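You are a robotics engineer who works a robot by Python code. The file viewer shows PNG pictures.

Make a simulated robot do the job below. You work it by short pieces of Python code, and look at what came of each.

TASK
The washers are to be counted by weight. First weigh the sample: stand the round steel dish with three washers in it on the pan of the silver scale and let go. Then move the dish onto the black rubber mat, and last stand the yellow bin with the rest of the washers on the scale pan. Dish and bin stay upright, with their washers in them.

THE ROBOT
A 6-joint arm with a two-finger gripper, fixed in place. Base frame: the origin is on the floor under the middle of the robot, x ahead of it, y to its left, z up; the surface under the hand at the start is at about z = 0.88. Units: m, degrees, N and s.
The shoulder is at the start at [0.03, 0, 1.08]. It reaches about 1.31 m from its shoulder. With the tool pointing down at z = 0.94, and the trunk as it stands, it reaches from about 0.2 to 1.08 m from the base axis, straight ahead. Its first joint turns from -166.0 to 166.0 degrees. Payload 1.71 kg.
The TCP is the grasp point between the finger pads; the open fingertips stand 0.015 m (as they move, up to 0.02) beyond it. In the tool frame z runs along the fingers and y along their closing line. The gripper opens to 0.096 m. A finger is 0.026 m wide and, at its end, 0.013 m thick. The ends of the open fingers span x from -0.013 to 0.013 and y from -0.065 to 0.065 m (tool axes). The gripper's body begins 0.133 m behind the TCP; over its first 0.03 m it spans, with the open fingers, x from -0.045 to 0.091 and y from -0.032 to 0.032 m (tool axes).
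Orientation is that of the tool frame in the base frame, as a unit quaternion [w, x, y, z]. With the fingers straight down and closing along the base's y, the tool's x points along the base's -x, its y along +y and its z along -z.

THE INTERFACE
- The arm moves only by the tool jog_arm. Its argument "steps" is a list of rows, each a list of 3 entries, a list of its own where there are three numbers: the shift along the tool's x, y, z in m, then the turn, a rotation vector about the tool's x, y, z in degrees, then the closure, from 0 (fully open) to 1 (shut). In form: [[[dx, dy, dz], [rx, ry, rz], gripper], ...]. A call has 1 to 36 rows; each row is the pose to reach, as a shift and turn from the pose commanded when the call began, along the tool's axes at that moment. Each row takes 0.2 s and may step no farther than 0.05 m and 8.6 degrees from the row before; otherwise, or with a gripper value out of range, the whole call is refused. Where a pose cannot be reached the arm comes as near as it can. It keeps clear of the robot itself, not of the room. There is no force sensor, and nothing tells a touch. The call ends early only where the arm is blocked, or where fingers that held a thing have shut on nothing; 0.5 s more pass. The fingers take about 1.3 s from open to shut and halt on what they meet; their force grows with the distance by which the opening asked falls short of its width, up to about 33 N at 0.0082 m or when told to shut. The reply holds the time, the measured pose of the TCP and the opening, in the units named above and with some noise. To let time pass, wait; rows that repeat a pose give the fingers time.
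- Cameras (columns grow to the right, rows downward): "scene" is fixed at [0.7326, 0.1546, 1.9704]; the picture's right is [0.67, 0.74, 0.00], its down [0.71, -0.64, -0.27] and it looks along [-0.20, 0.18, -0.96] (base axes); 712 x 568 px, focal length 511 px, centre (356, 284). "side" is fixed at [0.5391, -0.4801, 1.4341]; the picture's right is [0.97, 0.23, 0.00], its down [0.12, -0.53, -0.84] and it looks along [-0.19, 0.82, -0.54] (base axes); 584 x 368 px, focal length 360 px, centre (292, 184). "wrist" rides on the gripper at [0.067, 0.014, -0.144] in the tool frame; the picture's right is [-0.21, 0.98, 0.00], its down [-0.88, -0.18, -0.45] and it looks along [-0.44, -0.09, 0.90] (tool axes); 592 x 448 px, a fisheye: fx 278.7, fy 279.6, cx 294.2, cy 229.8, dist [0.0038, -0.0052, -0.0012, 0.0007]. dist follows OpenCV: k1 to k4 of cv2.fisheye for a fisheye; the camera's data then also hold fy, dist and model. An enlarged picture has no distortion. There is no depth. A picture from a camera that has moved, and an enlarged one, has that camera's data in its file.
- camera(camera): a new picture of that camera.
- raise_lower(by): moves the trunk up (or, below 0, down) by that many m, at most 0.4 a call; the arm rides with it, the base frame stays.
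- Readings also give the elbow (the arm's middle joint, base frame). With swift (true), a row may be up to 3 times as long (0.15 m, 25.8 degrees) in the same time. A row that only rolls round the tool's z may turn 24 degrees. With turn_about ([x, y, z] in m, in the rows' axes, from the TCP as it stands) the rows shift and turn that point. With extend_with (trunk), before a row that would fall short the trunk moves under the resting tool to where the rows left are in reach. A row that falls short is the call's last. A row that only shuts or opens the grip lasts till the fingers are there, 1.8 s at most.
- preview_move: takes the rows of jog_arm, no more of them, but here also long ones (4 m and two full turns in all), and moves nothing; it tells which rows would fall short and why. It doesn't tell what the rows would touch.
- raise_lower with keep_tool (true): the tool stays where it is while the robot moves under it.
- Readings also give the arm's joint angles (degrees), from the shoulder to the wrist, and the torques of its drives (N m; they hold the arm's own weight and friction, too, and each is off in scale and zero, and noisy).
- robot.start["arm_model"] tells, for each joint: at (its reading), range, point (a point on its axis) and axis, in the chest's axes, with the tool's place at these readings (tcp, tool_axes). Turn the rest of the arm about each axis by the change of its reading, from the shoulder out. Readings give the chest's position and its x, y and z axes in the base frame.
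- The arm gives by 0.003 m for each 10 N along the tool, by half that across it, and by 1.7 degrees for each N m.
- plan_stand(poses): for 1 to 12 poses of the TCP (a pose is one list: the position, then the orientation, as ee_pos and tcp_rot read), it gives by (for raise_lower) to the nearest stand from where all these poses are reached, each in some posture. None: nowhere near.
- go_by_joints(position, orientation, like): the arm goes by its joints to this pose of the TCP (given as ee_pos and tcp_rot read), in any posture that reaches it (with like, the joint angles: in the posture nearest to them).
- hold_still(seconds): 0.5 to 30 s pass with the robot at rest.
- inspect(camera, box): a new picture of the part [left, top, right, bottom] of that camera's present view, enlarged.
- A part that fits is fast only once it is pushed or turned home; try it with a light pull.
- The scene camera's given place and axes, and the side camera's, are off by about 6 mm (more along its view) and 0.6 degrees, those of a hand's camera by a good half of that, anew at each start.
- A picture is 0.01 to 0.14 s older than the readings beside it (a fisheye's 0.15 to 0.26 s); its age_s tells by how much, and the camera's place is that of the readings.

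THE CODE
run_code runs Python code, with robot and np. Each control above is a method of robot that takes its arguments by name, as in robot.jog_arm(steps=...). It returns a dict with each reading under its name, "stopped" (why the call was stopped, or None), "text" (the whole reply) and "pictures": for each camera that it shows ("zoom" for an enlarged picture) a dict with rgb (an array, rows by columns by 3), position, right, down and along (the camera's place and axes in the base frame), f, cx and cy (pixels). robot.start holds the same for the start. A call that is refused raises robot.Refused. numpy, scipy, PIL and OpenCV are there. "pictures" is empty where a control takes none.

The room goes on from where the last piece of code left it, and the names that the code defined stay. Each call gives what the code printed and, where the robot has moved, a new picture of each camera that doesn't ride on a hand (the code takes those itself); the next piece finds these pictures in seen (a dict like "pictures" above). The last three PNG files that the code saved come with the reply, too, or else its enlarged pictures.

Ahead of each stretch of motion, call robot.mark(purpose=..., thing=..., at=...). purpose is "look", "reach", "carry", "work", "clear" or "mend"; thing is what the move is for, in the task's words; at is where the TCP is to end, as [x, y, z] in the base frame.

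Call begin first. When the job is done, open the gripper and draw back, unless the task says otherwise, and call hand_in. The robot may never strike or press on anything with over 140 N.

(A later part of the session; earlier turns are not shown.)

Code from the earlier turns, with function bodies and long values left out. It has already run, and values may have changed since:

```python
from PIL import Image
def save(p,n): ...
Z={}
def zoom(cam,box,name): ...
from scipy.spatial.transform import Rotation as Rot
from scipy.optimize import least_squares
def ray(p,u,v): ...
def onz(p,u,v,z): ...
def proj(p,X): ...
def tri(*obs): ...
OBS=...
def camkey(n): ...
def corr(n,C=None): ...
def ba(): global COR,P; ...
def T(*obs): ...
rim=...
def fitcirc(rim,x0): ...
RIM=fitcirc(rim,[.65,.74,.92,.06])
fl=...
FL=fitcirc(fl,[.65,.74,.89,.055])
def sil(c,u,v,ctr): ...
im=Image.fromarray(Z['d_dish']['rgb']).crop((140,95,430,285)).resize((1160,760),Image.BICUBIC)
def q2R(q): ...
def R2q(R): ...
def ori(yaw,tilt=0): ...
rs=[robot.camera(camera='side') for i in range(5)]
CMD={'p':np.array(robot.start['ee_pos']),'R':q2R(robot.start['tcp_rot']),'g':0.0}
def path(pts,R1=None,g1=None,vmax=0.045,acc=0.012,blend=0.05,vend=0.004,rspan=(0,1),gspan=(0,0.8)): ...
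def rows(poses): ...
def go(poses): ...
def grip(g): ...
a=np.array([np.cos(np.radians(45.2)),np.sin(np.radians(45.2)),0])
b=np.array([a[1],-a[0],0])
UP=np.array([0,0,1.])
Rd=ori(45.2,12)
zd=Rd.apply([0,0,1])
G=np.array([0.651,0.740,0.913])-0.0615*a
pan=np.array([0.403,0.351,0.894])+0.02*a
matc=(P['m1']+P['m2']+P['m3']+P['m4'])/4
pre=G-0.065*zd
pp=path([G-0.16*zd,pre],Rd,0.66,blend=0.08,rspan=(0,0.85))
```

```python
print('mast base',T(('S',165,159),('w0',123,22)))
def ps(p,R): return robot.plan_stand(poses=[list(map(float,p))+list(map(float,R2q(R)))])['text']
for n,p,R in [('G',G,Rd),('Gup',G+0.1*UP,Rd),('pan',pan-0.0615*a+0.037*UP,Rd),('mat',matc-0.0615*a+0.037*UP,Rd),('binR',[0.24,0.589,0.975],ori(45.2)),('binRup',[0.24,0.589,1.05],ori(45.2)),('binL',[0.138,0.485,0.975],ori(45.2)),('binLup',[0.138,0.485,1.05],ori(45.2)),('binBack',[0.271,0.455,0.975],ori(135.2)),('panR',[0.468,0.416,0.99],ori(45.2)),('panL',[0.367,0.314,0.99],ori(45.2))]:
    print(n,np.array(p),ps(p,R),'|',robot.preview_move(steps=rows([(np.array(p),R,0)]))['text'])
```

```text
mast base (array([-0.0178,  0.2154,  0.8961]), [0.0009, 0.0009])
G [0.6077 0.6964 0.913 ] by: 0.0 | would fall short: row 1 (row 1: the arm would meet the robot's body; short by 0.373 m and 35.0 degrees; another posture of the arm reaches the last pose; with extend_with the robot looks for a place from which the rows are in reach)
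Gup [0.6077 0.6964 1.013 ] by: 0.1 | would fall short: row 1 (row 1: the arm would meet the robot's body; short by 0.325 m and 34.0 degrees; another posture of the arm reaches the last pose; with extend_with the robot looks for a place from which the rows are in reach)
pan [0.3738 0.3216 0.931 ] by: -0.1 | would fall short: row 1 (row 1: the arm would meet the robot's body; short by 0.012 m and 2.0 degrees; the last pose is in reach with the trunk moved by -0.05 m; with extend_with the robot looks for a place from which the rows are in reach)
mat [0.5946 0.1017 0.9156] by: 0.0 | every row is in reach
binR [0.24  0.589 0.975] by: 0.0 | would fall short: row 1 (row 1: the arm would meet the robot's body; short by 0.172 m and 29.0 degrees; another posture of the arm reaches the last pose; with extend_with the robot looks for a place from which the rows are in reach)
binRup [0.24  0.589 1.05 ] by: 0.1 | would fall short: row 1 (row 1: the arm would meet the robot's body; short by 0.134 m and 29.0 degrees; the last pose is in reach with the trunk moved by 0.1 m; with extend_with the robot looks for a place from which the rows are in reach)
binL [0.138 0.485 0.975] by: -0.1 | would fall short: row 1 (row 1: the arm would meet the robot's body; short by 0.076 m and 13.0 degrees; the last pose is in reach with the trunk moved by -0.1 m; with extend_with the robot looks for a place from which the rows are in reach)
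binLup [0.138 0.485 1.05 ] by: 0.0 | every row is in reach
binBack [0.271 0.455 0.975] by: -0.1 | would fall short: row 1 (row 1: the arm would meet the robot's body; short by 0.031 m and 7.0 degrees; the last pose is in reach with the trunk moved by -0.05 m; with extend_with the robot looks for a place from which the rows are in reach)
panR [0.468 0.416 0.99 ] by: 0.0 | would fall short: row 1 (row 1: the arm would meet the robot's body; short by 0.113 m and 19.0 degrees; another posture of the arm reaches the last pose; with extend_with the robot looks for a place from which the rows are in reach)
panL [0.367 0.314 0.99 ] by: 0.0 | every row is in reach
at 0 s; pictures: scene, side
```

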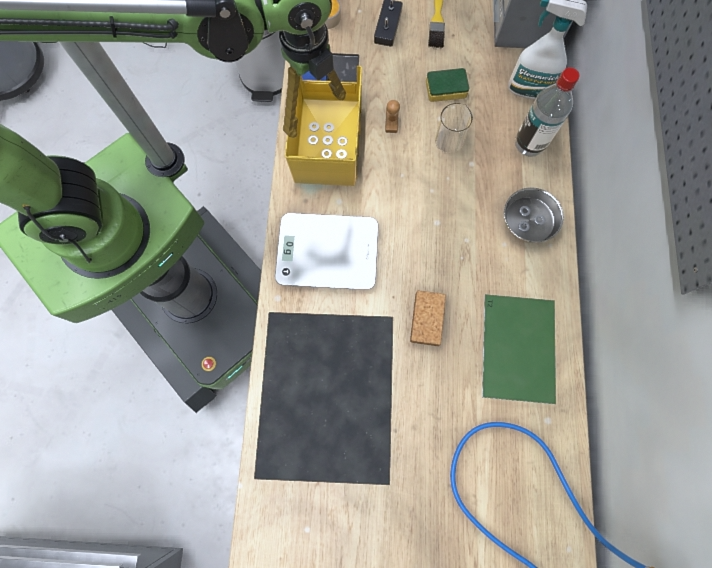

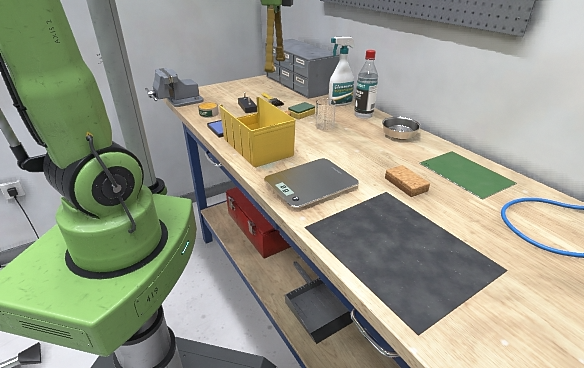

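```python
zoom('scene',[0,0,300,300],'s_rob'); zoom('side',[0,0,230,368],'d_rob')
for z in [1.1,1.2,1.3,1.4,1.5,1.6]: print(z,proj(corr('s_rob'),[-0.018,0.215,z]),proj(corr('d_rob'),[-0.018,0.215,z]))
import time
t=time.time()
r=robot.plan_stand(poses=[[0.5,0,1.0]+R2q(ori(0))]); print(r,time.time()-t)
r=robot.preview_move(steps=rows([(G,Rd,0)])); print(r,time.time()-t)
for z in [0.92,1.0]:
    print('z',z)
    for az in [0,20,30,40,50,60,70]:
        print(az,[robot.plan_stand(poses=[[0.03+rr*np.cos(np.radians(az)),rr*np.sin(np.radians(az)),z]+R2q(ori(45))])['by'] for rr in [0.4,0.45,0.5,0.55,0.6,0.65,0.7,0.8,0.9,1.0]])
print(time.time()-t)
```

```text
s_rob (568, 712, 3) {'position': array([0.7326, 0.1546, 1.9704]), 'right': array([0.6698, 0.7425, 0.    ]), 'down': array([ 0.7145, -0.6446, -0.2719]), 'along': array([-0.2019,  0.1821, -0.9623]), 'f': 967.2, 'cx': 674.0, 'cy': 537.7, 'age_s': 0.075}
d_rob (368, 584, 3) {'position': array([ 0.5391, -0.4801,  1.4341]), 'right': array([0.9743, 0.2254, 0.    ]), 'down': array([ 0.1223, -0.5288, -0.8399]), 'along': array([-0.1893,  0.8183, -0.5428]), 'f': 360.2, 'cx': 292.0, 'cy': 184.0, 'age_s': 0.096}
1.1 [[240.1047 201.822 ]] [[128.3166 114.657 ]]
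1.2 [[192.9179 136.8771]] [[117.1636  72.1524]]
1.3 [[134.4131  56.3548]] [[104.364   23.3723]]
1.4 [[ 59.9633 -46.1132]] [[ 89.524  -33.1841]]
1.5 [[ -37.9784 -180.9141]] [[ 72.1133 -99.5372]]
1.6 [[-172.6139 -366.2179]] [[  51.4008 -178.4738]]
{'stopped': None, 'text': 'by: 0.0', 'by': 0.0, 'pictures': {}} 0.1375436782836914
{'stopped': None, 'text': "would fall short: row 1 (row 1: the arm would meet the robot's body; short by 0.373 m and 35.0 degrees; another posture of the arm reaches the last pose; with extend_with the robot looks for a place from which the rows are in reach)", 'would fall short': "row 1 (row 1: the arm would meet the robot's body; short by 0.373 m and 35.0 degrees; another posture of the arm reaches the last pose; with extend_with the robot looks for a place from which the rows are in reach)", 'pictures': {}} 0.8762290477752686
z 0.92
0 [0.0, 0.0, 0.0, 0.0, 0.0, 0.0, 0.0, 0.0, 0.0, 0.0]
20 [0.0, 0.0, 0.0, 0.0, 0.0, 0.0, 0.0, 0.0, 0.0, 0.0]
30 [0.0, 0.0, 0.0, 0.0, 0.0, 0.0, 0.0, 0.0, 0.0, 0.0]
40 [0.0, -0.1, 0.0, 0.0, 0.0, 0.0, 0.0, 0.0, 0.0, 0.0]
50 [-0.1, -0.1, -0.1, 0.0, 0.0, 0.0, 0.0, 0.0, 0.0, 0.0]
60 [0.0, -0.1, -0.1, 0.0, 0.0, 0.0, 0.0, 0.0, 0.0, 0.0]
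70 [0.0, -0.1, 0.1, 0.0, 0.0, 0.0, 0.0, 0.0, 0.0, 0.0]
z 1.0
0 [0.0, 0.0, 0.0, 0.0, 0.0, 0.0, 0.0, 0.0, 0.1, 0.1]
20 [0.0, 0.0, 0.0, 0.0, 0.0, 0.0, 0.0, 0.0, 0.1, 0.1]
30 [0.0, 0.0, 0.0, 0.0, 0.0, 0.0, 0.0, 0.0, 0.1, 0.1]
40 [0.0, 0.0, 0.0, -0.1, 0.0, 0.0, 0.0, 0.0, 0.1, 0.1]
50 [0.0, 0.0, 0.0, -0.1, 0.1, 0.0, 0.0, 0.0, 0.1, 0.1]
60 [0.0, 0.0, 0.0, -0.1, 0.1, 0.0, 0.0, 0.0, 0.1, 0.1]
70 [0.0, 0.0, 0.0, 0.1, 0.1, 0.0, 0.0, 0.0, 0.1, 0.1]
19.840503692626953
at 0 s; pictures: scene, side, s_rob.png, d_rob.png
```

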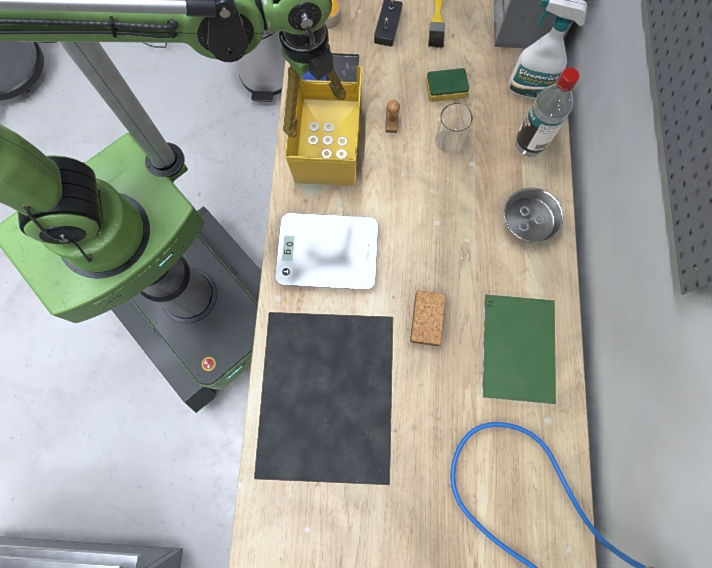

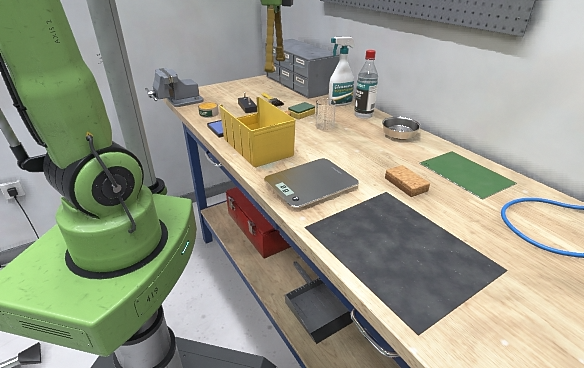

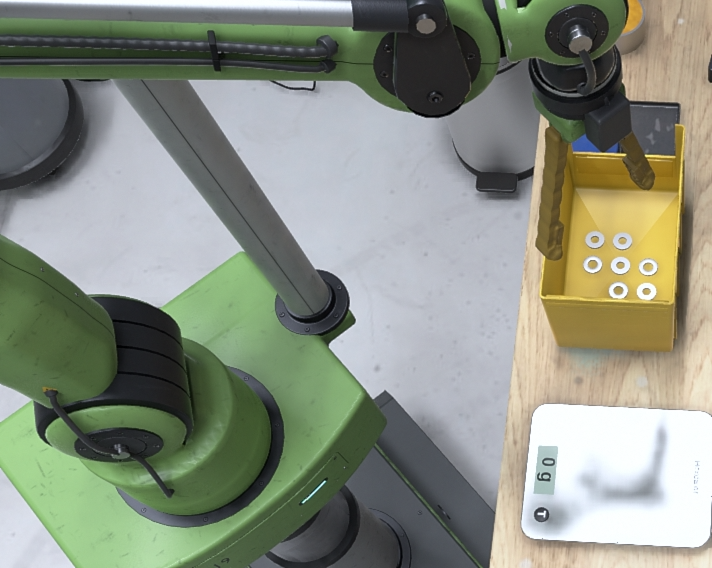

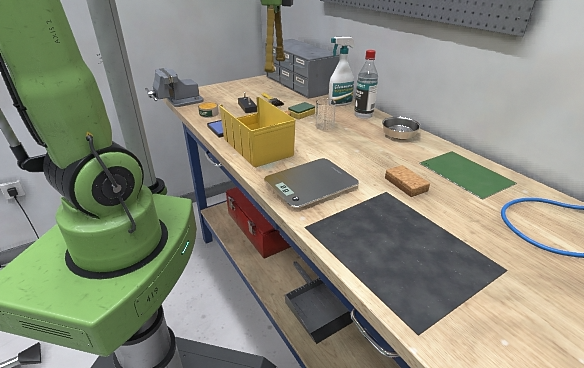

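```python
def pol(az,rr,z): return np.array([0.03+rr*np.cos(np.radians(az)),rr*np.sin(np.radians(az)),z])
def pv(L): return robot.preview_move(steps=rows([(np.array(p,float),R,0) for p,R in L]))['text'][:260]
Rb=ori(45.2)
for az in [20,26,30,33,36,39]:
    print(az,pv([(pol(az+4,0.53,1.15),ori(75)),(pol(az,0.6,1.13),ori(65)),(pol(az,0.72,1.1),ori(55)),(G-0.12*zd,Rd),(pre,Rd),(G,Rd)]))
Gp=pan-0.0615*a+0.037*UP; Gm=matc-0.0615*a+0.037*UP
BR=np.array([0.24,0.589,0.975]); PR=pan+0.072*a+0.099*UP
for h in [0,0.1,0.14]:
    d=-h*UP
    lead=[(pol(20,0.5,1.1),Rb),(pol(20,0.8,0.95),Rb)]
    print(h,'dish',pv(lead+[(pre+d,Rd),(G+d,Rd),(G+0.07*UP+d,Rd),(Gp+0.05*UP+d,Rd),(Gp+d,Rd),(Gp-0.055*zd+d,Rd),(Gm+0.05*UP+d,Rd),(Gm+d,Rd)]))
    print(h,'bin',pv(lead+[(Gm+0.08*UP+d,Rd),(BR+0.075*UP+d,Rb),(BR+d,Rb),(BR+0.06*UP+d,Rb),(PR+0.04*UP+d,Rb),(PR+d,Rb),(PR+0.07*UP+d,Rb),(PR+0.12*UP+d,Rb)]))
```

```text
20 every row is in reach
26 every row is in reach
30 every row is in reach
33 every row is in reach
36 every row is in reach
39 would fall short: row 3, 4, 5, 6 (row 3: the arm would meet the robot's body; short by 0.099 m and 8.0 degrees; another posture of the arm reaches the last pose; with extend_with the robot looks for a place from which the rows are in reach)
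0 dish would fall short: row 6, 7, 8, 9, 10 (row 6: the arm would meet the robot's body; short by 0.166 m and 0.0 degrees; another posture of the arm reaches the last pose; with extend_with the robot looks for a place from which the rows are in reach)
0 bin would fall short: row 4, 5, 6, 7, 8, 9, 10 (row 4: the arm would meet the robot's body; short by 0.15 m and 3.0 degrees; the last pose is in reach with the trunk moved by -0.05 m; with extend_with the robot looks for a place from which the rows are in reach)
0.1 dish would fall short: row 7, 8 (row 7: joint 3 at its end (1 is at the shoulder); short by 0.004 m and 0.0 degrees; another posture of the arm reaches the last pose; with extend_with the robot looks for a place from which the rows are in reach)
0.1 bin would fall short: row 4, 5, 6, 7 (row 4: the arm would meet the robot's body; short by 0.319 m and 7.0 degrees; the last pose is in reach with the trunk moved by 0.05 m; with extend_with the robot looks for a place from which the rows are in reach)
0.14 dish would fall short: row 7, 8 (row 7: joint 3 at its end (1 is at the shoulder); short by 0.043 m and 0.0 degrees; another posture of the arm reaches the last pose; with extend_with the robot looks for a place from which the rows are in reach)
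0.14 bin every row is in reach
at 0 s; pictures: scene, side
```

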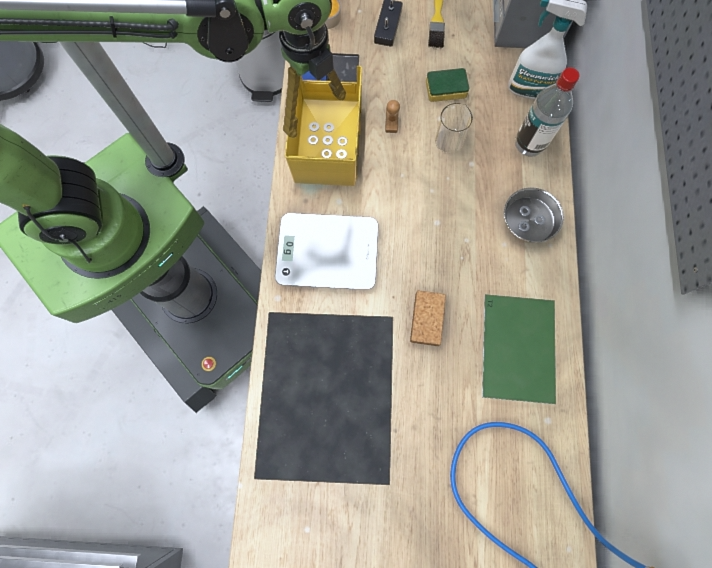

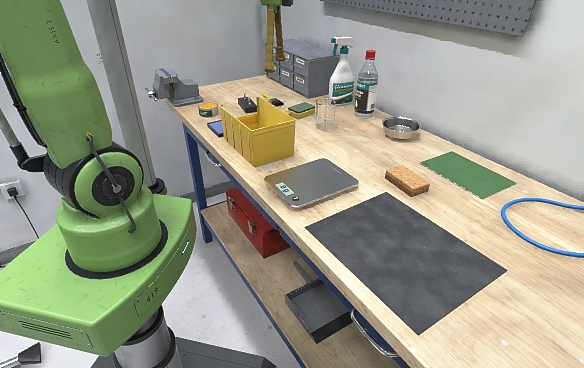

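```python
Rd=ori(135.2,12); zd=Rd.apply([0,0,1])
DC=np.array([0.651,0.740,0.913])
G=DC+0.0615*b; Gp=pan+0.0615*b+0.037*UP; Gm=matc+0.0615*b+0.037*UP; pre=G-0.065*zd
print(G,Gp,Gm,zd)
L=[(pol(42,0.55,1.15),ori(105,4)),(pol(38,0.68,1.11),ori(120,8)),(G-0.12*zd,Rd),(G,Rd),(G+0.07*UP,Rd),(Gp+0.05*UP,Rd),(Gp,Rd),(Gp-0.06*zd,Rd),(Gp+0.04*UP,Rd),(Gm+0.05*UP,Rd),(Gm,Rd)]
print(pv(L))
FLt=np.array([0.0563,0.5676,0.999]); Lm=(FLt+P['binBL'])/2; print(Lm, np.degrees(np.arctan2(*(P['binBL']-FLt)[[1,0]])),np.degrees(np.arctan2(*(P['binBR']-P['binFR'])[[1,0]])))
for uv in [(165,112),(196,137),(229,163),(265,193)]:
    o,d=ray(corr('d_bin'),*uv); X=o+d*((Lm-o)@a)/(d@a); print('rib',(X-Lm)@b,X[2])
def lean(t): return Rot.from_rotvec(np.radians(t)*a)*Rb
print(lean(12).apply([0,0,1]))
for t in [0,12,18,25]:
  for z in [0.975,0.96,0.94]:
    BL=Lm+0.003*b; BL[2]=z; PL=pan-0.072*a; PL[2]=z+0.018; R=lean(t); zz=R.apply([0,0,1])
    print(t,z,pv([(pol(25,0.45,1.1),R),(Gm+0.08*UP,Rd),(pol(38,0.45,1.06),R),(BL-0.08*zz,R),(BL,R),(BL+0.06*UP,R),(PL+0.04*UP,R),(PL,R),(PL-0.1*zz,R)])[:130])
```

```text
[0.6946 0.6967 0.913 ] [0.4607 0.3219 0.931 ] [0.6816 0.102  0.9156] [-0.1475  0.1465 -0.9781]
every row is in reach
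[0.1381 0.4855 0.9989] -45.126218740972774 -44.68778294135972
rib -0.08408631004184948 0.9845911651607817
rib -0.025131501407752548 0.9845969882706597
rib 0.03327138750778556 0.9851253092061758
rib 0.09207048661688279 0.984317488615169
[-0.1475  0.1465 -0.9781]
0 0.975 would fall short: row 5, 6 (row 5: the arm would meet the robot's body; short by 0.066 m and 0.0 degrees; another posture of the a
0 0.96 would fall short: row 5, 6 (row 5: the arm would meet the robot's body; short by 0.08 m and 0.0 degrees; another posture of the ar
0 0.94 would fall short: row 4, 5, 6, 7, 8 (row 4: the arm would meet the robot's body; short by 0.022 m and 0.0 degrees; another posture
12 0.975 every row is in reach
12 0.96 would fall short: row 5 (row 5: the arm would meet the robot's body; short by 0.01 m and 0.0 degrees; another posture of the arm r
12 0.94 would fall short: row 5 (row 5: the arm would meet the robot's body; short by 0.029 m and 0.0 degrees; another posture of the arm 
18 0.975 every row is in reach
18 0.96 would fall short: row 5 (row 5: the arm would meet the robot's body; short by 0.008 m and 0.0 degrees; another posture of the arm 
18 0.94 would fall short: row 5 (row 5: the arm would meet the robot's body; short by 0.027 m and 0.0 degrees; another posture of the arm 
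25 0.975 every row is in reach
25 0.96 would fall short: row 5 (row 5: the arm would meet the robot's body; short by 0.011 m and 0.0 degrees; another posture of the arm 
25 0.94 would fall short: row 5 (row 5: the arm would meet the robot's body; short by 0.03 m and 0.0 degrees; another posture of the arm r
at 0 s; pictures: scene, side
```

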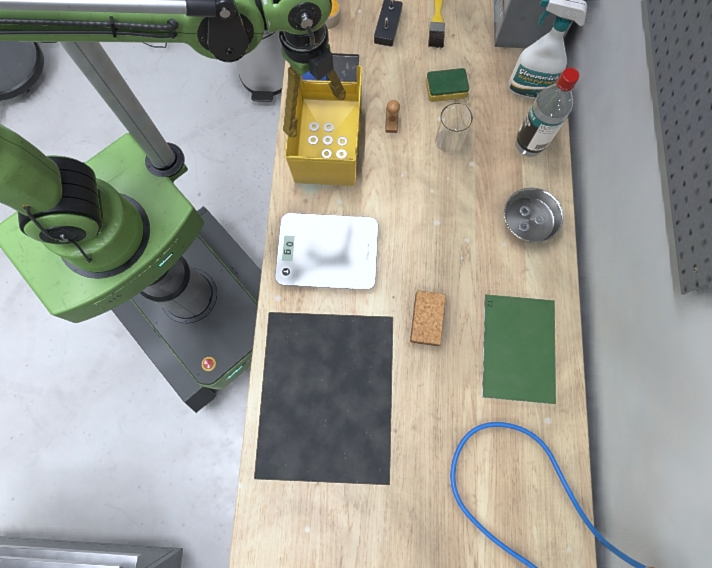

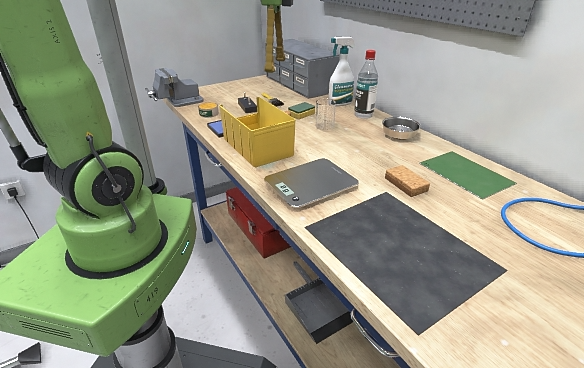

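```python
pg=T(('S',681,293),('D',523,36)); print(pg,pg[0]@a,'dish',DC@a,'bench edge',onz(corr('s_dish'),605,280,0.876)@a)
for w in [pol(36,0.66,1.14),pol(37,0.68,1.13),pol(38,0.68,1.12),pol(35,0.66,1.13)]:
    pp=path([w,G-0.135*zd,pre],Rd,0.66,blend=0.12,rspan=(0,0.85))
    print(w,len(pp),robot.preview_move(steps=rows(pp))['text'][:150])
```

```text
(array([0.9039, 0.6278, 1.2395]), [0.0011, 0.0011]) 1.0823984360222056 dish 0.9837992157233257 bench edge 1.0909216286338168
[0.564  0.3879 1.14  ] 19 every row is in reach
[0.5731 0.4092 1.13  ] 19 would fall short: row 7, 8, 9, 10, 11, 12, 13, 14, 15, 16, 17, 18, 19 (row 7: the arm would meet the robot's body; short by 0.038 m and 3.0 degrees; a
[0.5658 0.4186 1.12  ] 19 would fall short: row 7, 8, 9, 10, 11, 12, 13, 14, 15, 16, 17, 18, 19 (row 7: the arm would meet the robot's body; short by 0.045 m and 4.0 degrees; a
[0.5706 0.3786 1.13  ] 19 every row is in reach
at 0 s; pictures: scene, side
```

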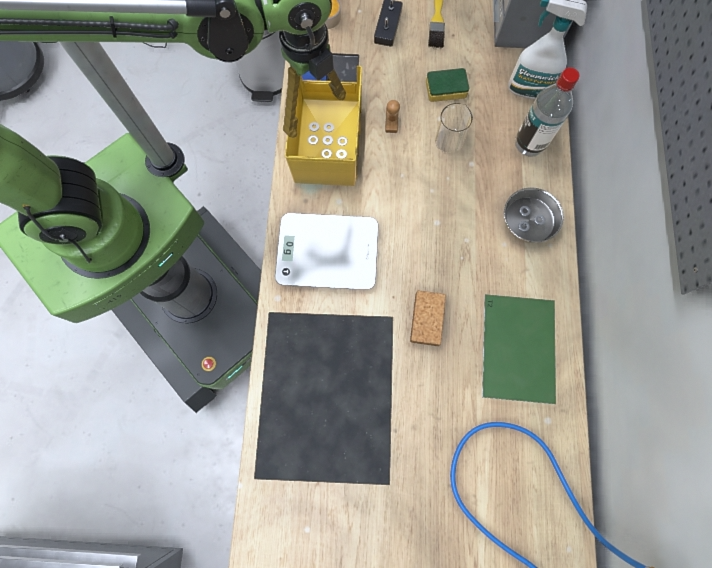

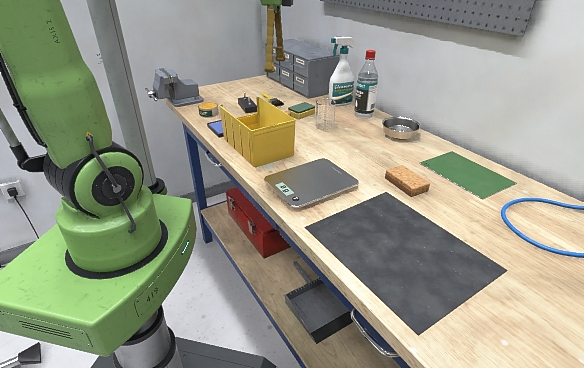

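```python
pp=path([pol(34,0.66,1.13),G-0.135*zd,pre],Rd,0.66,blend=0.12,rspan=(0,0.85))
t=robot.preview_move(steps=rows(pp))['text']; print(t)
assert t.startswith('every')
robot.mark(purpose='reach',thing='round steel dish',at=G.tolist())
r=go(pp)
def wrist(n):
    Z[n]=robot.camera(camera='wrist')['pictures']['wrist']; Image.fromarray(Z[n]['rgb']).resize((1184,896),Image.LANCZOS).save(n+'.png')
def zat(cam,X,half,name):
    if cam=='wrist':
        Z['wtmp']=robot.camera(camera='wrist')['pictures']['wrist']; c=corr('wtmp'); w=half
    else: c=corr({'scene':'S','side':'D'}[cam]); w=half*(1.25 if cam=='scene' else 1.58)
    u,v=proj(c,X)[0]; H,W=c['rgb'].shape[:2]
    r=robot.inspect(camera=cam,box=[int(max(0,u-w)),int(max(0,v-half)),int(min(W,u+w)),int(min(H,v+half))]); Z[name]=r['pictures']['zoom']; save(Z[name],name+'.png')
zat('wrist',G-0.03*b,100,'w1'); zat('side',G+0.025*UP-0.03*b,33,'d1'); zat('scene',G,70,'s1')
```

```text
every row is in reach
time_s: 5.2
ee_pos: [0.7032, 0.6851, 0.9771]
tcp_rot: [-0.04, -0.382, 0.918, 0.097]
grip_width: 0.0322
joint angles: [-43.1, 54.5, 0.0, 107.0, 11.4, 89.8, -2.0]
joint torques: [-0.39, -51.15, 0.94, -17.93, 0.61, -0.11, 0.27]
elbow: [0.3251, 0.2768, 1.3694]
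joints allow a turn about the tool's z of: [170.0, -170.0]
trunk travel left (down, up): [-0.247, 0.143]
chest position: [0.017, -0.0001, 1.0795]
chest axes: [[0.9999, 0.0002, -0.0159], [-0.0002, 1.0, -0.0002], [0.0159, 0.0002, 0.9999]]
err [-0.001  -0.002   0.0005] [-0.0476 -0.0411  0.0091]
at 5 s; pictures: scene, side, w1.png, d1.png, s1.png
```

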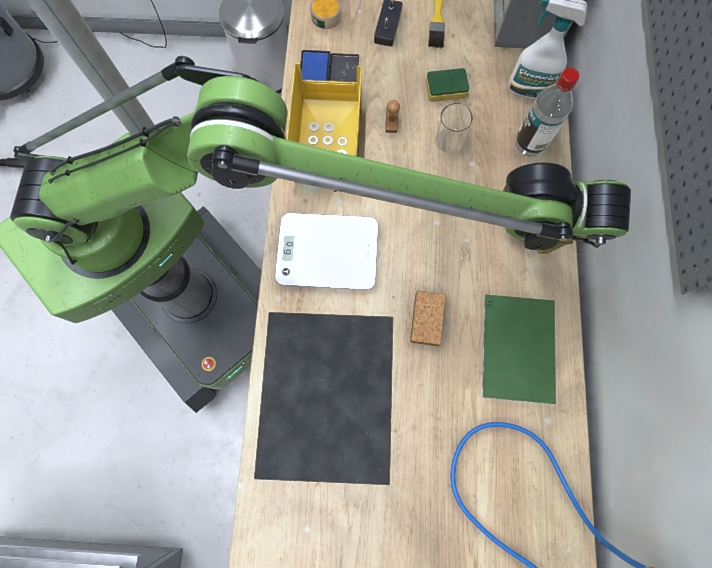

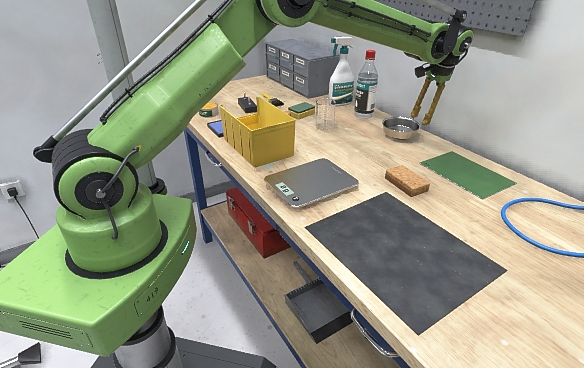

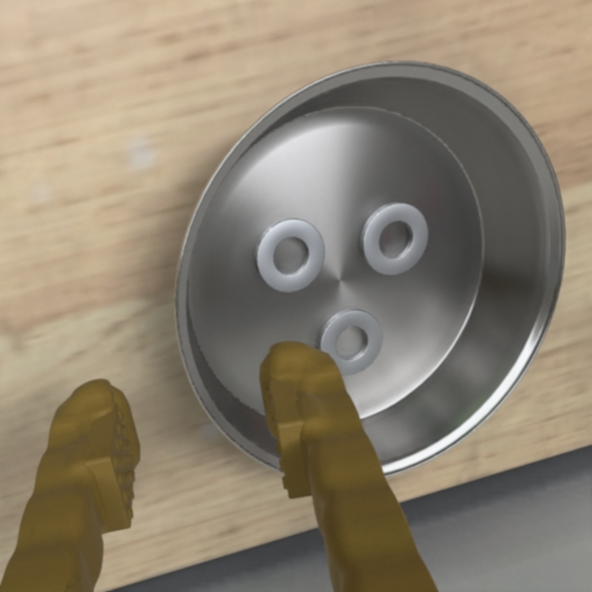

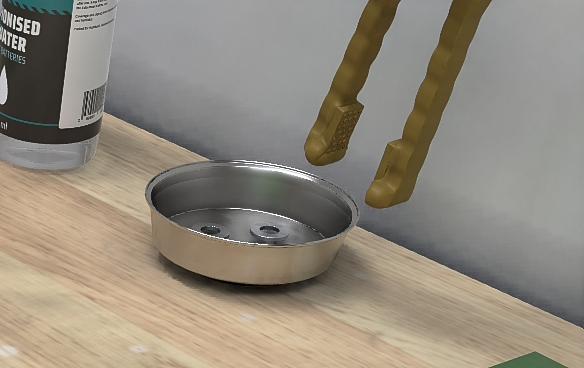

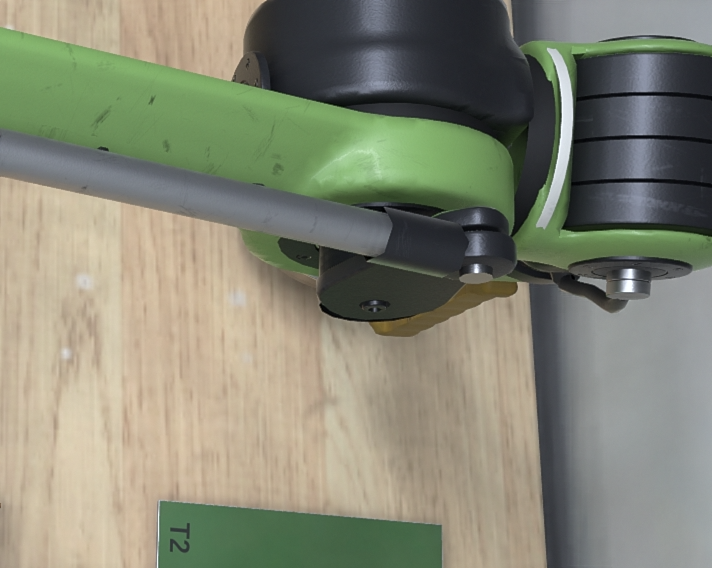

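```python
print(proj(corr('w1'),[P['wa1'],P['wa2'],P['wa3']]))
OBS['wa1'].append(('w1',396,239)); OBS['wa2'].append(('w1',352,342)); OBS['wa3'].append(('w1',290.5,255.5))
OBS['spot']=[('s_dish',163,467),('w1',140,154),('d_dish',279,301)]
OBS['dc']=[('s_dish',322,315),('w1',340,281)]
ba()
rim['w1']=[(400,61),(566,240),(176,300),(230,153),(300,88),(500,95),(548,160),(540,340),(470,431),(400,473),(215,422),(265,464)]
RIM=fitcirc(rim,RIM)
fl['w1']=[(355,107),(484,250),(440,140),(455,340),(400,400),(300,115)]
FL=fitcirc(fl,FL)
pos=np.array(r['ee_pos']); Rm=q2R(r['tcp_rot'])
for o in [[('w1',290,345),('d1',316,161)],[('w1',96,383),('d1',377,204)],[('w1',290,498),('d1',341,106)]]:
    X,e=T(*o); print(Rm.inv().apply(X-pos),e)
```

```text
[[389.9316 248.9652]
 [346.9549 350.7087]
 [287.1407 266.0707]]
cost 15.28819547553939 156 max 2.4936283293216652
scene [-0.002   0.0017  0.011 ] [-0.1324 -0.5046 -0.3035]
side [-0.0017  0.0017  0.0036] [-0.3485  0.2081 -0.0601]
wrist [ 0.      0.0013 -0.0047] [-0.1269  0.1851 -0.0449]
binBL [0.2205 0.4023 1.0013]
binBR [0.323  0.5051 1.0014]
binFR [0.1583 0.6678 1.0015]
T [0.3813 0.2507 0.899 ]
d1 [0.3129 0.3019 0.8972]
d2 [0.3297 0.3186 0.8972]
d3 [0.3721 0.2771 0.8969]
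d4 [0.3551 0.2598 0.897 ]
wa1 [0.6276 0.7436 0.8964]
wa2 [0.6644 0.7529 0.8961]
wa3 [0.652  0.7149 0.8958]
m1 [0.4215 0.1663 0.8818]
m2 [0.6072 0.36   0.8817]
m3 [0.8517 0.1254 0.8818]
m4 [ 0.665  -0.0681  0.882 ]
g1 [0.7038 0.5422 0.8824]
g2 [0.8132 0.6449 0.8825]
g3 [0.9633 0.4847 0.8826]
g4 [0.8539 0.3825 0.8827]
spot [0.6518 0.6577 0.8799]
dc [0.6487 0.7411 0.8841]
[0.6491 0.7371 0.9215 0.0647] [-0.3 -0.5  0.3 -0.  -0.1  0.  -1.1 -0.   0.2 -0.3  0.5  0.1 -0.6  0.5
  1.9 -1.9  2.5  0.3  1.4 -0.1 -0.1 -0.3  0.1 -0.1 -3.3 -1.3 -0.  -1.
  0.6  1.2 -0.1 -0.1  0.7  0.7  0.4 -0.2 -0.4  0.6 -0.2 -0. ]
[0.6489 0.7362 0.8931 0.0548] [-0.3 -0.1  0.3 -0.5 -0.   0.2 -0.3  0.8 -0.  -1.6  1.1 -1.9  0.8 -1.5
  2.  -0.5  0.7 -0.1  0.   0.9  0.1]
[0.0081 0.0268 0.0178] [0.002, 0.002]
[ 0.0082 -0.0227  0.0174] [0.0019, 0.0019]
[-0.0062  0.0247 -0.0184] [0.0067, 0.0067]
at 5 s; pictures: none, as the robot has not moved
```

```python
CMD['p']=CMD['p']+np.array([-0.0007,-0.0015,0.0004])
DC=np.array([0.649,0.7368,0.9165]); G=DC+0.061*b
robot.mark(purpose='reach',thing='round steel dish',at=G.tolist())
pp=path([G]); 
r=go(pp+[(G,Rd,1.0)])
zat('wrist',G-0.04*b,115,'w2'); zat('side',G+0.01*UP-0.04*b,33,'d2')
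```

```text
time_s: 7.7
ee_pos: [0.6924, 0.6935, 0.9176]
tcp_rot: [-0.04, -0.382, 0.918, 0.097]
grip_width: 0.0029
joint angles: [-43.9, 57.2, 0.0, 112.4, 11.4, 89.6, -1.3]
joint torques: [-1.54, -51.1, 0.41, -18.41, 0.89, -0.02, 0.24]
elbow: [0.3329, 0.2883, 1.3522]
joints allow a turn about the tool's z of: [170.0, -170.0]
trunk travel left (down, up): [-0.247, 0.143]
chest position: [0.017, -0.0001, 1.0795]
chest axes: [[0.9999, 0.0001, -0.0159], [-0.0001, 1.0, -0.0001], [0.0159, 0.0001, 0.9999]]
err [ 0.0001 -0.0003  0.0011] [-0.0476 -0.0411  0.0091]
at 8 s; pictures: scene, side, w2.png, d2.png
```

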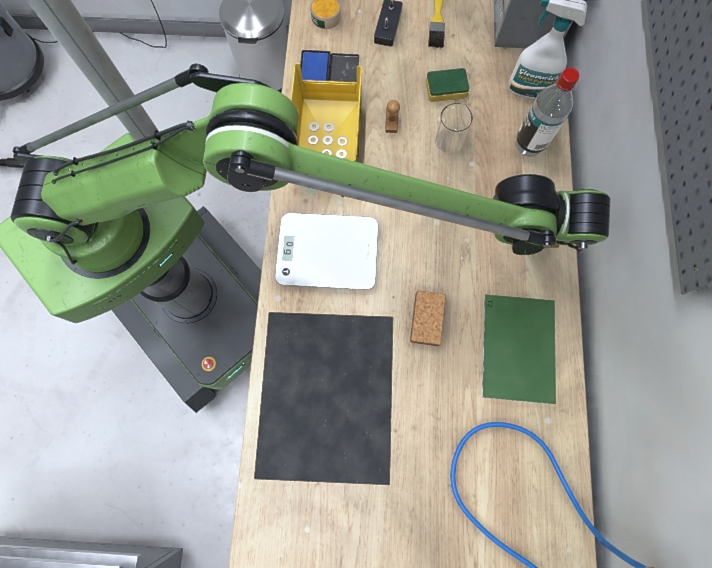

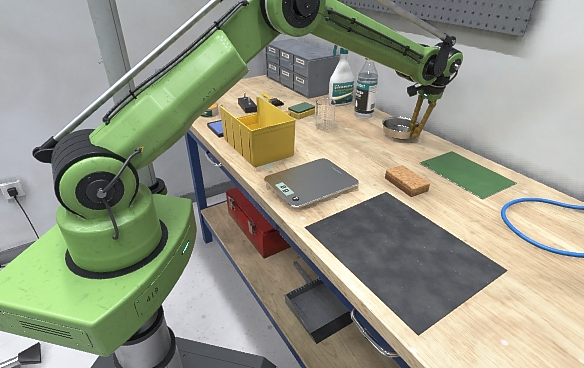

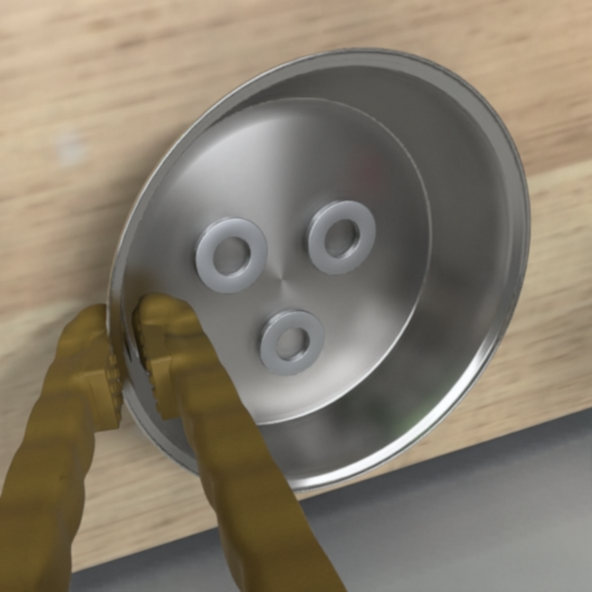

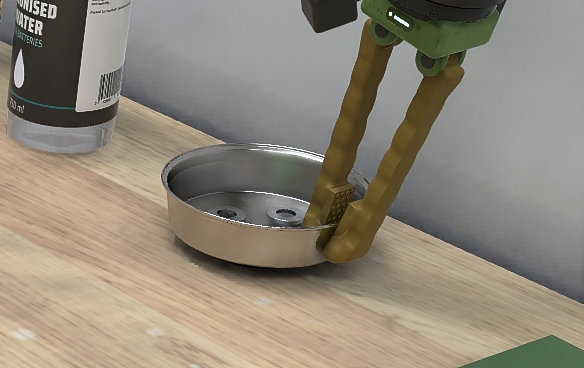

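```python
oc=np.array([onz(corr('s_scale'),*uv,0.897) for uv in [(140,74),(600,97),(643,145),(627,460),(575,506),(105,481),(59,435),(92,115)]])
print('scale a',(oc@a).min(),(oc@a).max(),'b',(oc@b).min(),(oc@b).max(),'disp',P['d2']@a,'T',P['T']@a)
SC=oc.mean(0); pan=SC+0.02*a; print(pan)
Gp=pan+0.061*b; Gp[2]=G[2]+0.0172
robot.mark(purpose='carry',thing='round steel dish',at=Gp.tolist())
u=(Gp-G); u[2]=0; u/=np.linalg.norm(u)
pp=path([G+0.05*UP,G+0.065*UP+0.05*u],blend=0.03,acc=0.009)
t=robot.preview_move(steps=rows(pp))['text']; print(t); assert t.startswith('every')
r=go(pp)
zat('wrist',CMD['p']-0.04*b,115,'w3'); zat('side',CMD['p']+0.01*UP-0.04*b,33,'d3')
```

```text
scale a 0.4238169894314574 0.6414456214461022 b -0.04456735975104259 0.12315423803129684 disp 0.4584102657731371 T 0.44656444074360296
[0.4173 0.3643 0.897 ]
every row is in reach
time_s: 9.6
ee_pos: [0.6644, 0.6519, 0.9816]
tcp_rot: [-0.04, -0.382, 0.918, 0.097]
grip_width: 0.0
joint angles: [-43.3, 47.8, 0.0, 112.4, 11.4, 89.8, -1.9]
joint torques: [-0.17, -47.46, -0.6, -17.94, 0.67, 0.02, 0.2]
elbow: [0.3006, 0.2548, 1.4151]
joints allow a turn about the tool's z of: [170.0, -170.0]
trunk travel left (down, up): [-0.247, 0.143]
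chest position: [0.017, -0.0001, 1.0795]
chest axes: [[0.9999, 0.0001, -0.0158], [-0.0001, 1.0, -0.0002], [0.0158, 0.0002, 0.9999]]
stopped in row 7: the held thing left the tool; the commanded pose is now the measured one
STOPPED stopped in row 7: the held thing left the tool; the commanded pose is now the measured one
err [-0.0015  0.0005  0.0001] [-0.0476 -0.0411  0.0091]
at 10 s; pictures: scene, side, w3.png, d3.png
```

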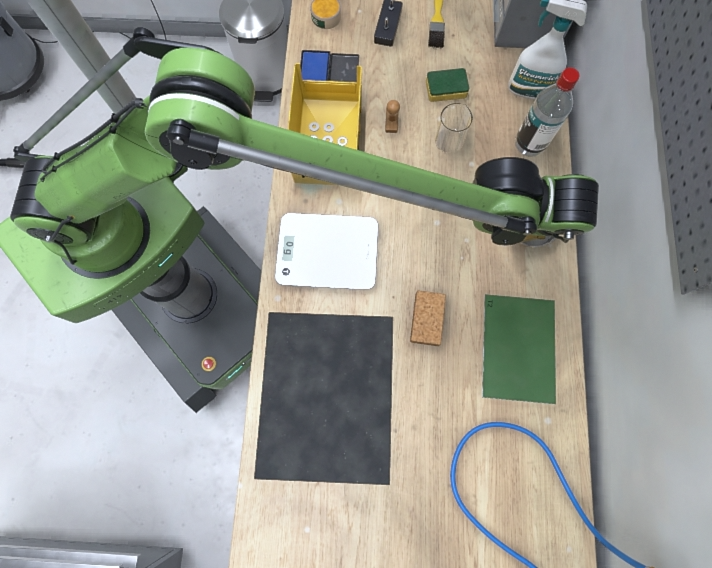

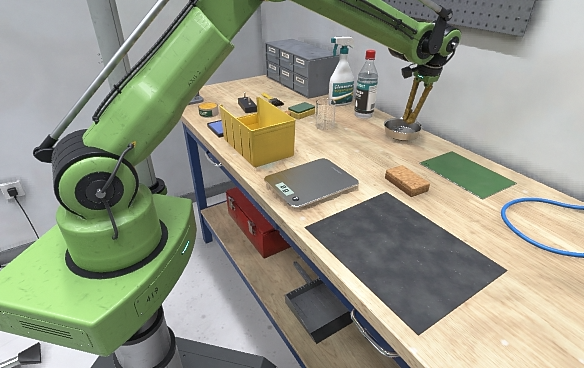

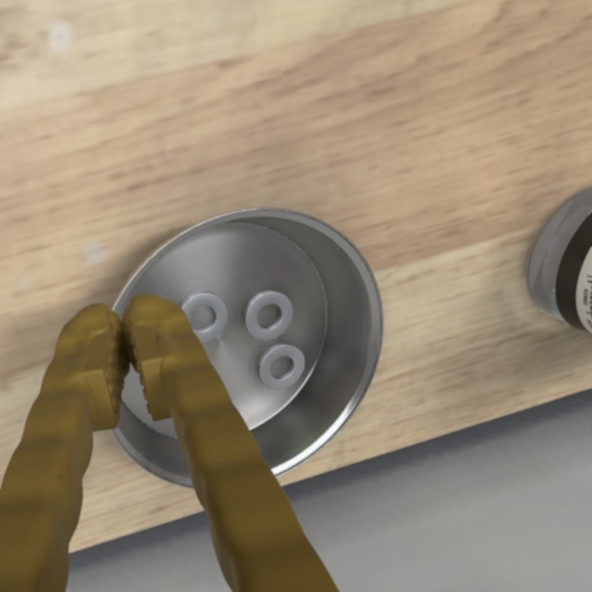

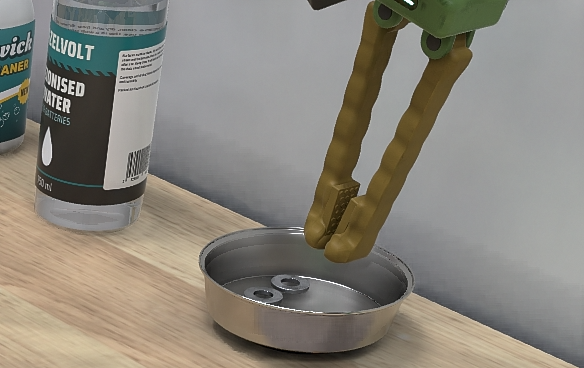

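```python
rim3={'w3':[(260,208),(383,320),(112,310),(160,248),(330,226),(370,270),(362,400),(290,468),(150,472),(185,486),(115,437)],'d3':[(199,262),(414,281),(290,227),(300,314),(230,236),(390,256),(230,292),(385,306)]}
R3=fitcirc(rim3,RIM)
rim2={'w2':[(365,47),(531,220),(107,300),(160,163),(240,86),(460,75),(510,135),(500,345),(420,442),(310,489),(180,463)],'d2':[(162,176),(250,143),(190,152),(320,157),(200,213),(290,229)]}
R2=fitcirc(rim2,RIM)
def fittilt(rim,x0,rad=0.0647):
    def res(x):
        n=UP+x[3]*a+x[4]*b; n/=np.linalg.norm(n); out=[]
        for c in rim:
            for u,v in rim[c]:
                o,d=ray(corr(c),u,v); X=o+d*((x[:3]-o)@n)/(d@n); out.append((np.linalg.norm(X-x[:3])-rad)*(1 if c[0]!='d' else 0.4))
        return out
    s=least_squares(res,list(x0[:3])+[0,0]); print('ctr',s.x[:3],'tilt a,b',np.degrees(s.x[3:]),'rms',np.std(s.fun)); return s.x
for q in (rim,rim2,rim3): fittilt(q,RIM)
zat('wrist',CMD['p'],45,'w3f'); zat('side',CMD['p']+0.02*UP,22,'d3f')
Image.fromarray(Z['w2']['rgb']).crop((30,250,260,480)).resize((920,920),Image.BICUBIC).save('a.png')
```

```text
[0.6547 0.7279 0.9204 0.0647] [-0.   0.3  0.3  0.2 -0.3 -0.2  0.8 -0.2  0.6  0.6  0.4 -0.2 -0.1  2.7
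  2.4 -2.  -2.3 -1.  -1.9]
[0.6481 0.7389 0.9197 0.0663] [ 0.8  1.3  0.8  0.5  0.6  1.1  0.9  1.7  2.1  0.3 -0.3 -2.7  0.6 -3.5
 -2.8 -0.1 -1.3]
ctr [0.6491 0.737  0.9219] tilt a,b [0.4282 0.2455] rms 0.0006703514365079465
ctr [0.6476 0.7367 0.9219] tilt a,b [-0.8926  1.1385] rms 0.0011914289842594394
ctr [0.655  0.7278 0.9205] tilt a,b [-0.1378  0.3906] rms 0.0005133386702999136
at 10 s; pictures: w3f.png, d3f.png, a.png
```

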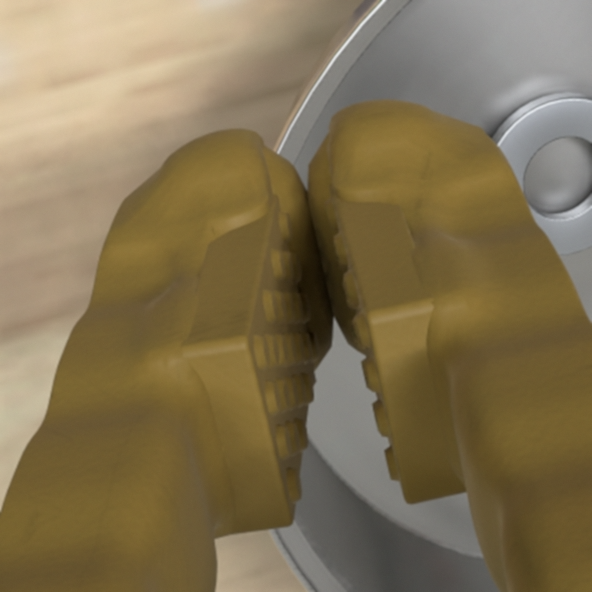

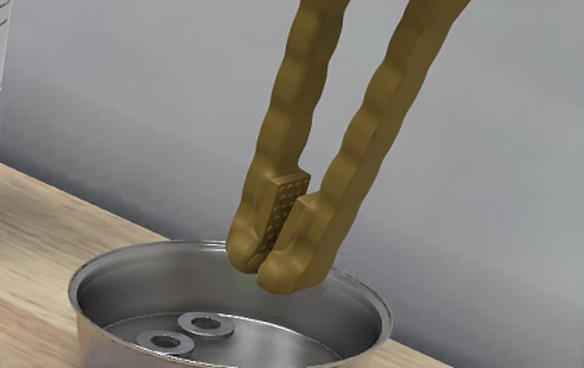

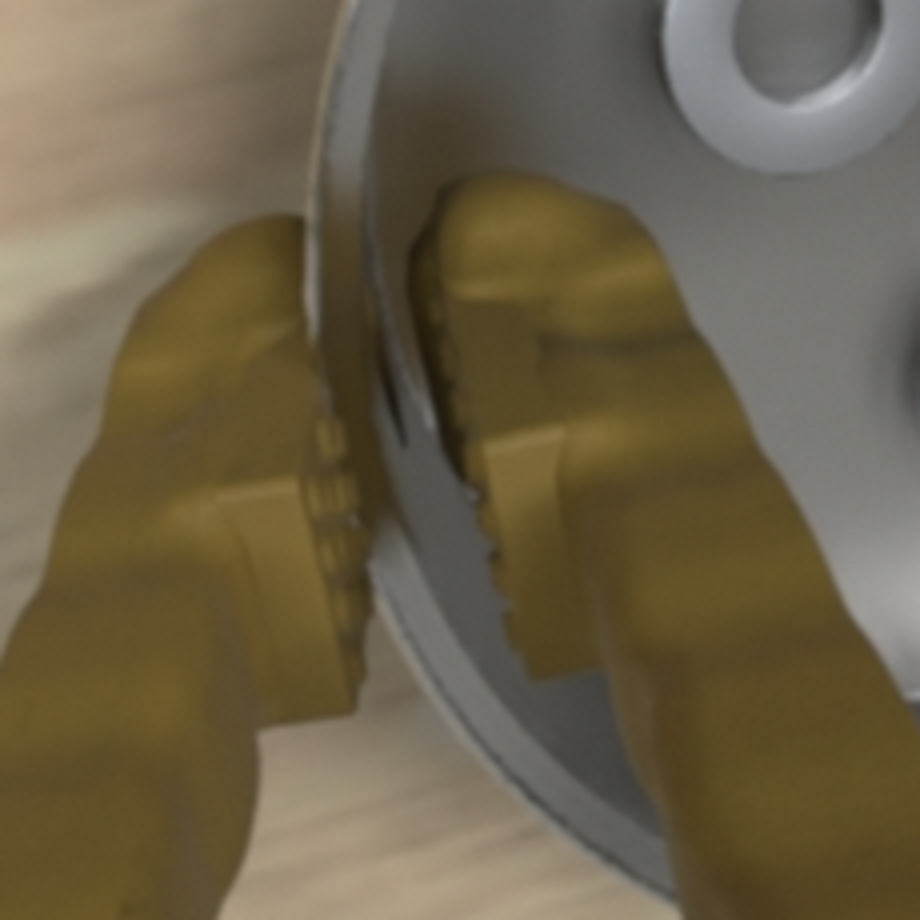

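```python
pos=np.array(r['ee_pos']); Rm=q2R(r['tcp_rot'])
for o in [[('w3f',368,313),('d3f',279,181)],[('w3f',407,502),('d3f',309,176)],[('w3f',250,340),('d3f',300,196)],[('w3f',335,203),('d3f',258,243)]]:
    X,e=T(*o); print(Rm.inv().apply(X-pos),e)
DC=np.array([0.6548,0.7279,0.9105])
for uv in [(204,317),(269,315),(282,367)]:
    X=onz(corr('w3'),*uv,0.8955)-DC; print('washer a,b',X@a,X@b)
Rd=ori(135.2,20); G=DC+0.0618*b; app=np.cos(np.radians(14))*UP+np.sin(np.radians(14))*b
pp=path([G+0.065*app,G],Rd,0.76,blend=0.025,vmax=0.022,acc=0.009,vend=0.003,rspan=(0,0.5),gspan=(0,0.25))
t=robot.preview_move(steps=rows(pp))['text']; print(len(pp),t); assert t.startswith('every')
robot.mark(purpose='mend',thing='round steel dish',at=G.tolist())
r=go(pp)
zat('wrist',CMD['p']-0.04*b,115,'w4'); zat('wrist',CMD['p'],45,'w4f'); zat('side',CMD['p']-0.04*b,25,'d4')
```

```text
[ 0.0084  0.007  -0.0229] [0.0002, 0.0002]
[-0.0097  0.0071 -0.021 ] [0.0008, 0.0008]
[ 0.0072 -0.0028 -0.0219] [0.0001, 0.0001]
[0.0078 0.0053 0.0037] [0.0009, 0.0009]
washer a,b -0.01521482763810403 0.007800016364073539
washer a,b -0.007234324158743481 -0.023437519080800752
washer a,b 0.021809332036406094 -0.027573728793811293
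8 every row is in reach
time_s: 11.7
ee_pos: [0.699, 0.6831, 0.9104]
tcp_rot: [-0.066, -0.379, 0.909, 0.159]
grip_width: 0.0225
joint angles: [-41.2, 57.9, 0.0, 113.7, 19.2, 90.7, -4.0]
joint torques: [-0.17, -51.58, 0.03, -17.35, 0.75, -0.12, 0.15]
elbow: [0.3474, 0.2787, 1.3464]
joints allow a turn about the tool's z of: [170.0, -160.0]
trunk travel left (down, up): [-0.247, 0.143]
chest position: [0.017, -0.0002, 1.0795]
chest axes: [[0.9999, 0.0001, -0.0158], [-0.0001, 1.0, -0.0001], [0.0158, 0.0001, 0.9999]]
err [ 0.0003 -0.0013 -0.0001] [ 0.1694 -0.0079 -0.068 ]
at 12 s; pictures: scene, side, w4.png, w4f.png, d4.png
```

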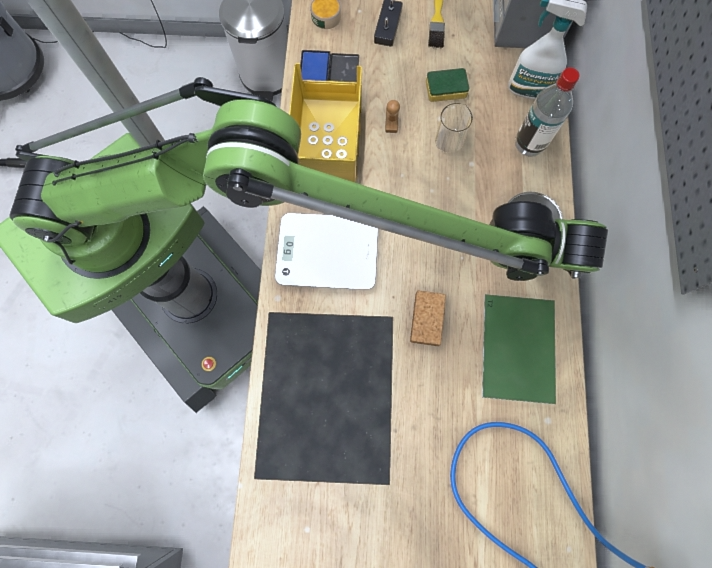

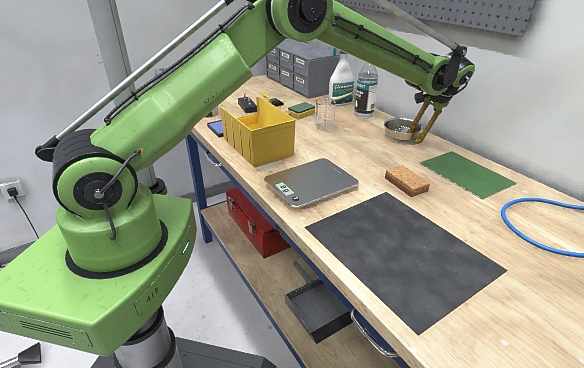

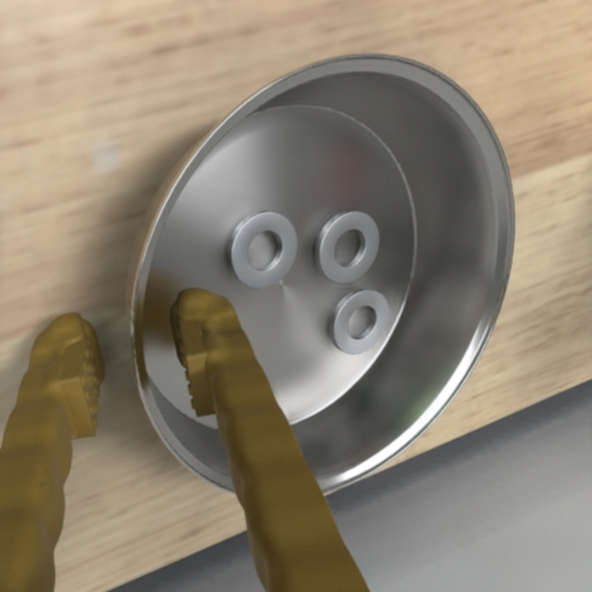

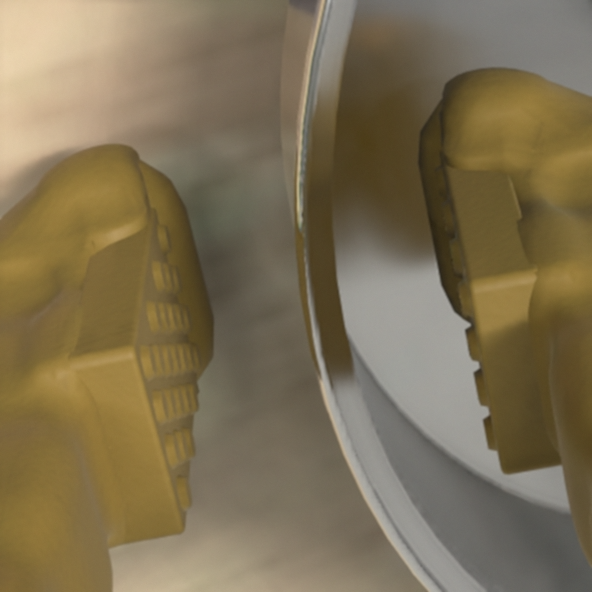

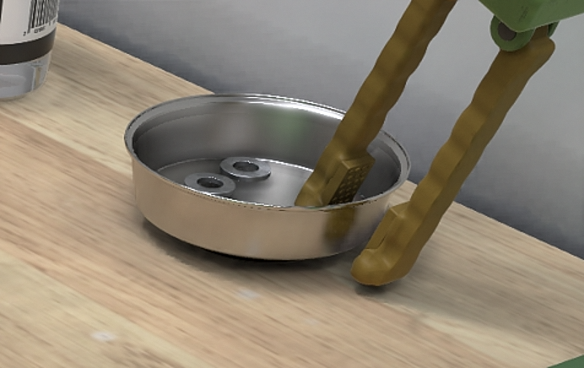

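```python
r=grip(1.0)
zat('wrist',CMD['p']-0.04*b,115,'w5'); zat('wrist',CMD['p'],45,'w5f'); zat('side',CMD['p']-0.04*b,25,'d5')
```

```text
time_s: 12.6
ee_pos: [0.6991, 0.6836, 0.9104]
tcp_rot: [-0.067, -0.378, 0.91, 0.159]
grip_width: 0.0031
joint angles: [-41.2, 58.0, 0.0, 113.7, 19.3, 90.7, -3.9]
joint torques: [1.26, -51.67, 0.27, -16.12, 0.25, 0.22, 0.2]
elbow: [0.3474, 0.2787, 1.3464]
joints allow a turn about the tool's z of: [170.0, -160.0]
trunk travel left (down, up): [-0.247, 0.143]
chest position: [0.0169, -0.0, 1.0795]
chest axes: [[0.9999, 0.0001, -0.0158], [-0.0001, 1.0, -0.0002], [0.0158, 0.0002, 0.9999]]
err [ 0.0004 -0.0008 -0.0001] [0.1367 0.0702 0.0979]
at 13 s; pictures: scene, side, w5.png, w5f.png, d5.png
```

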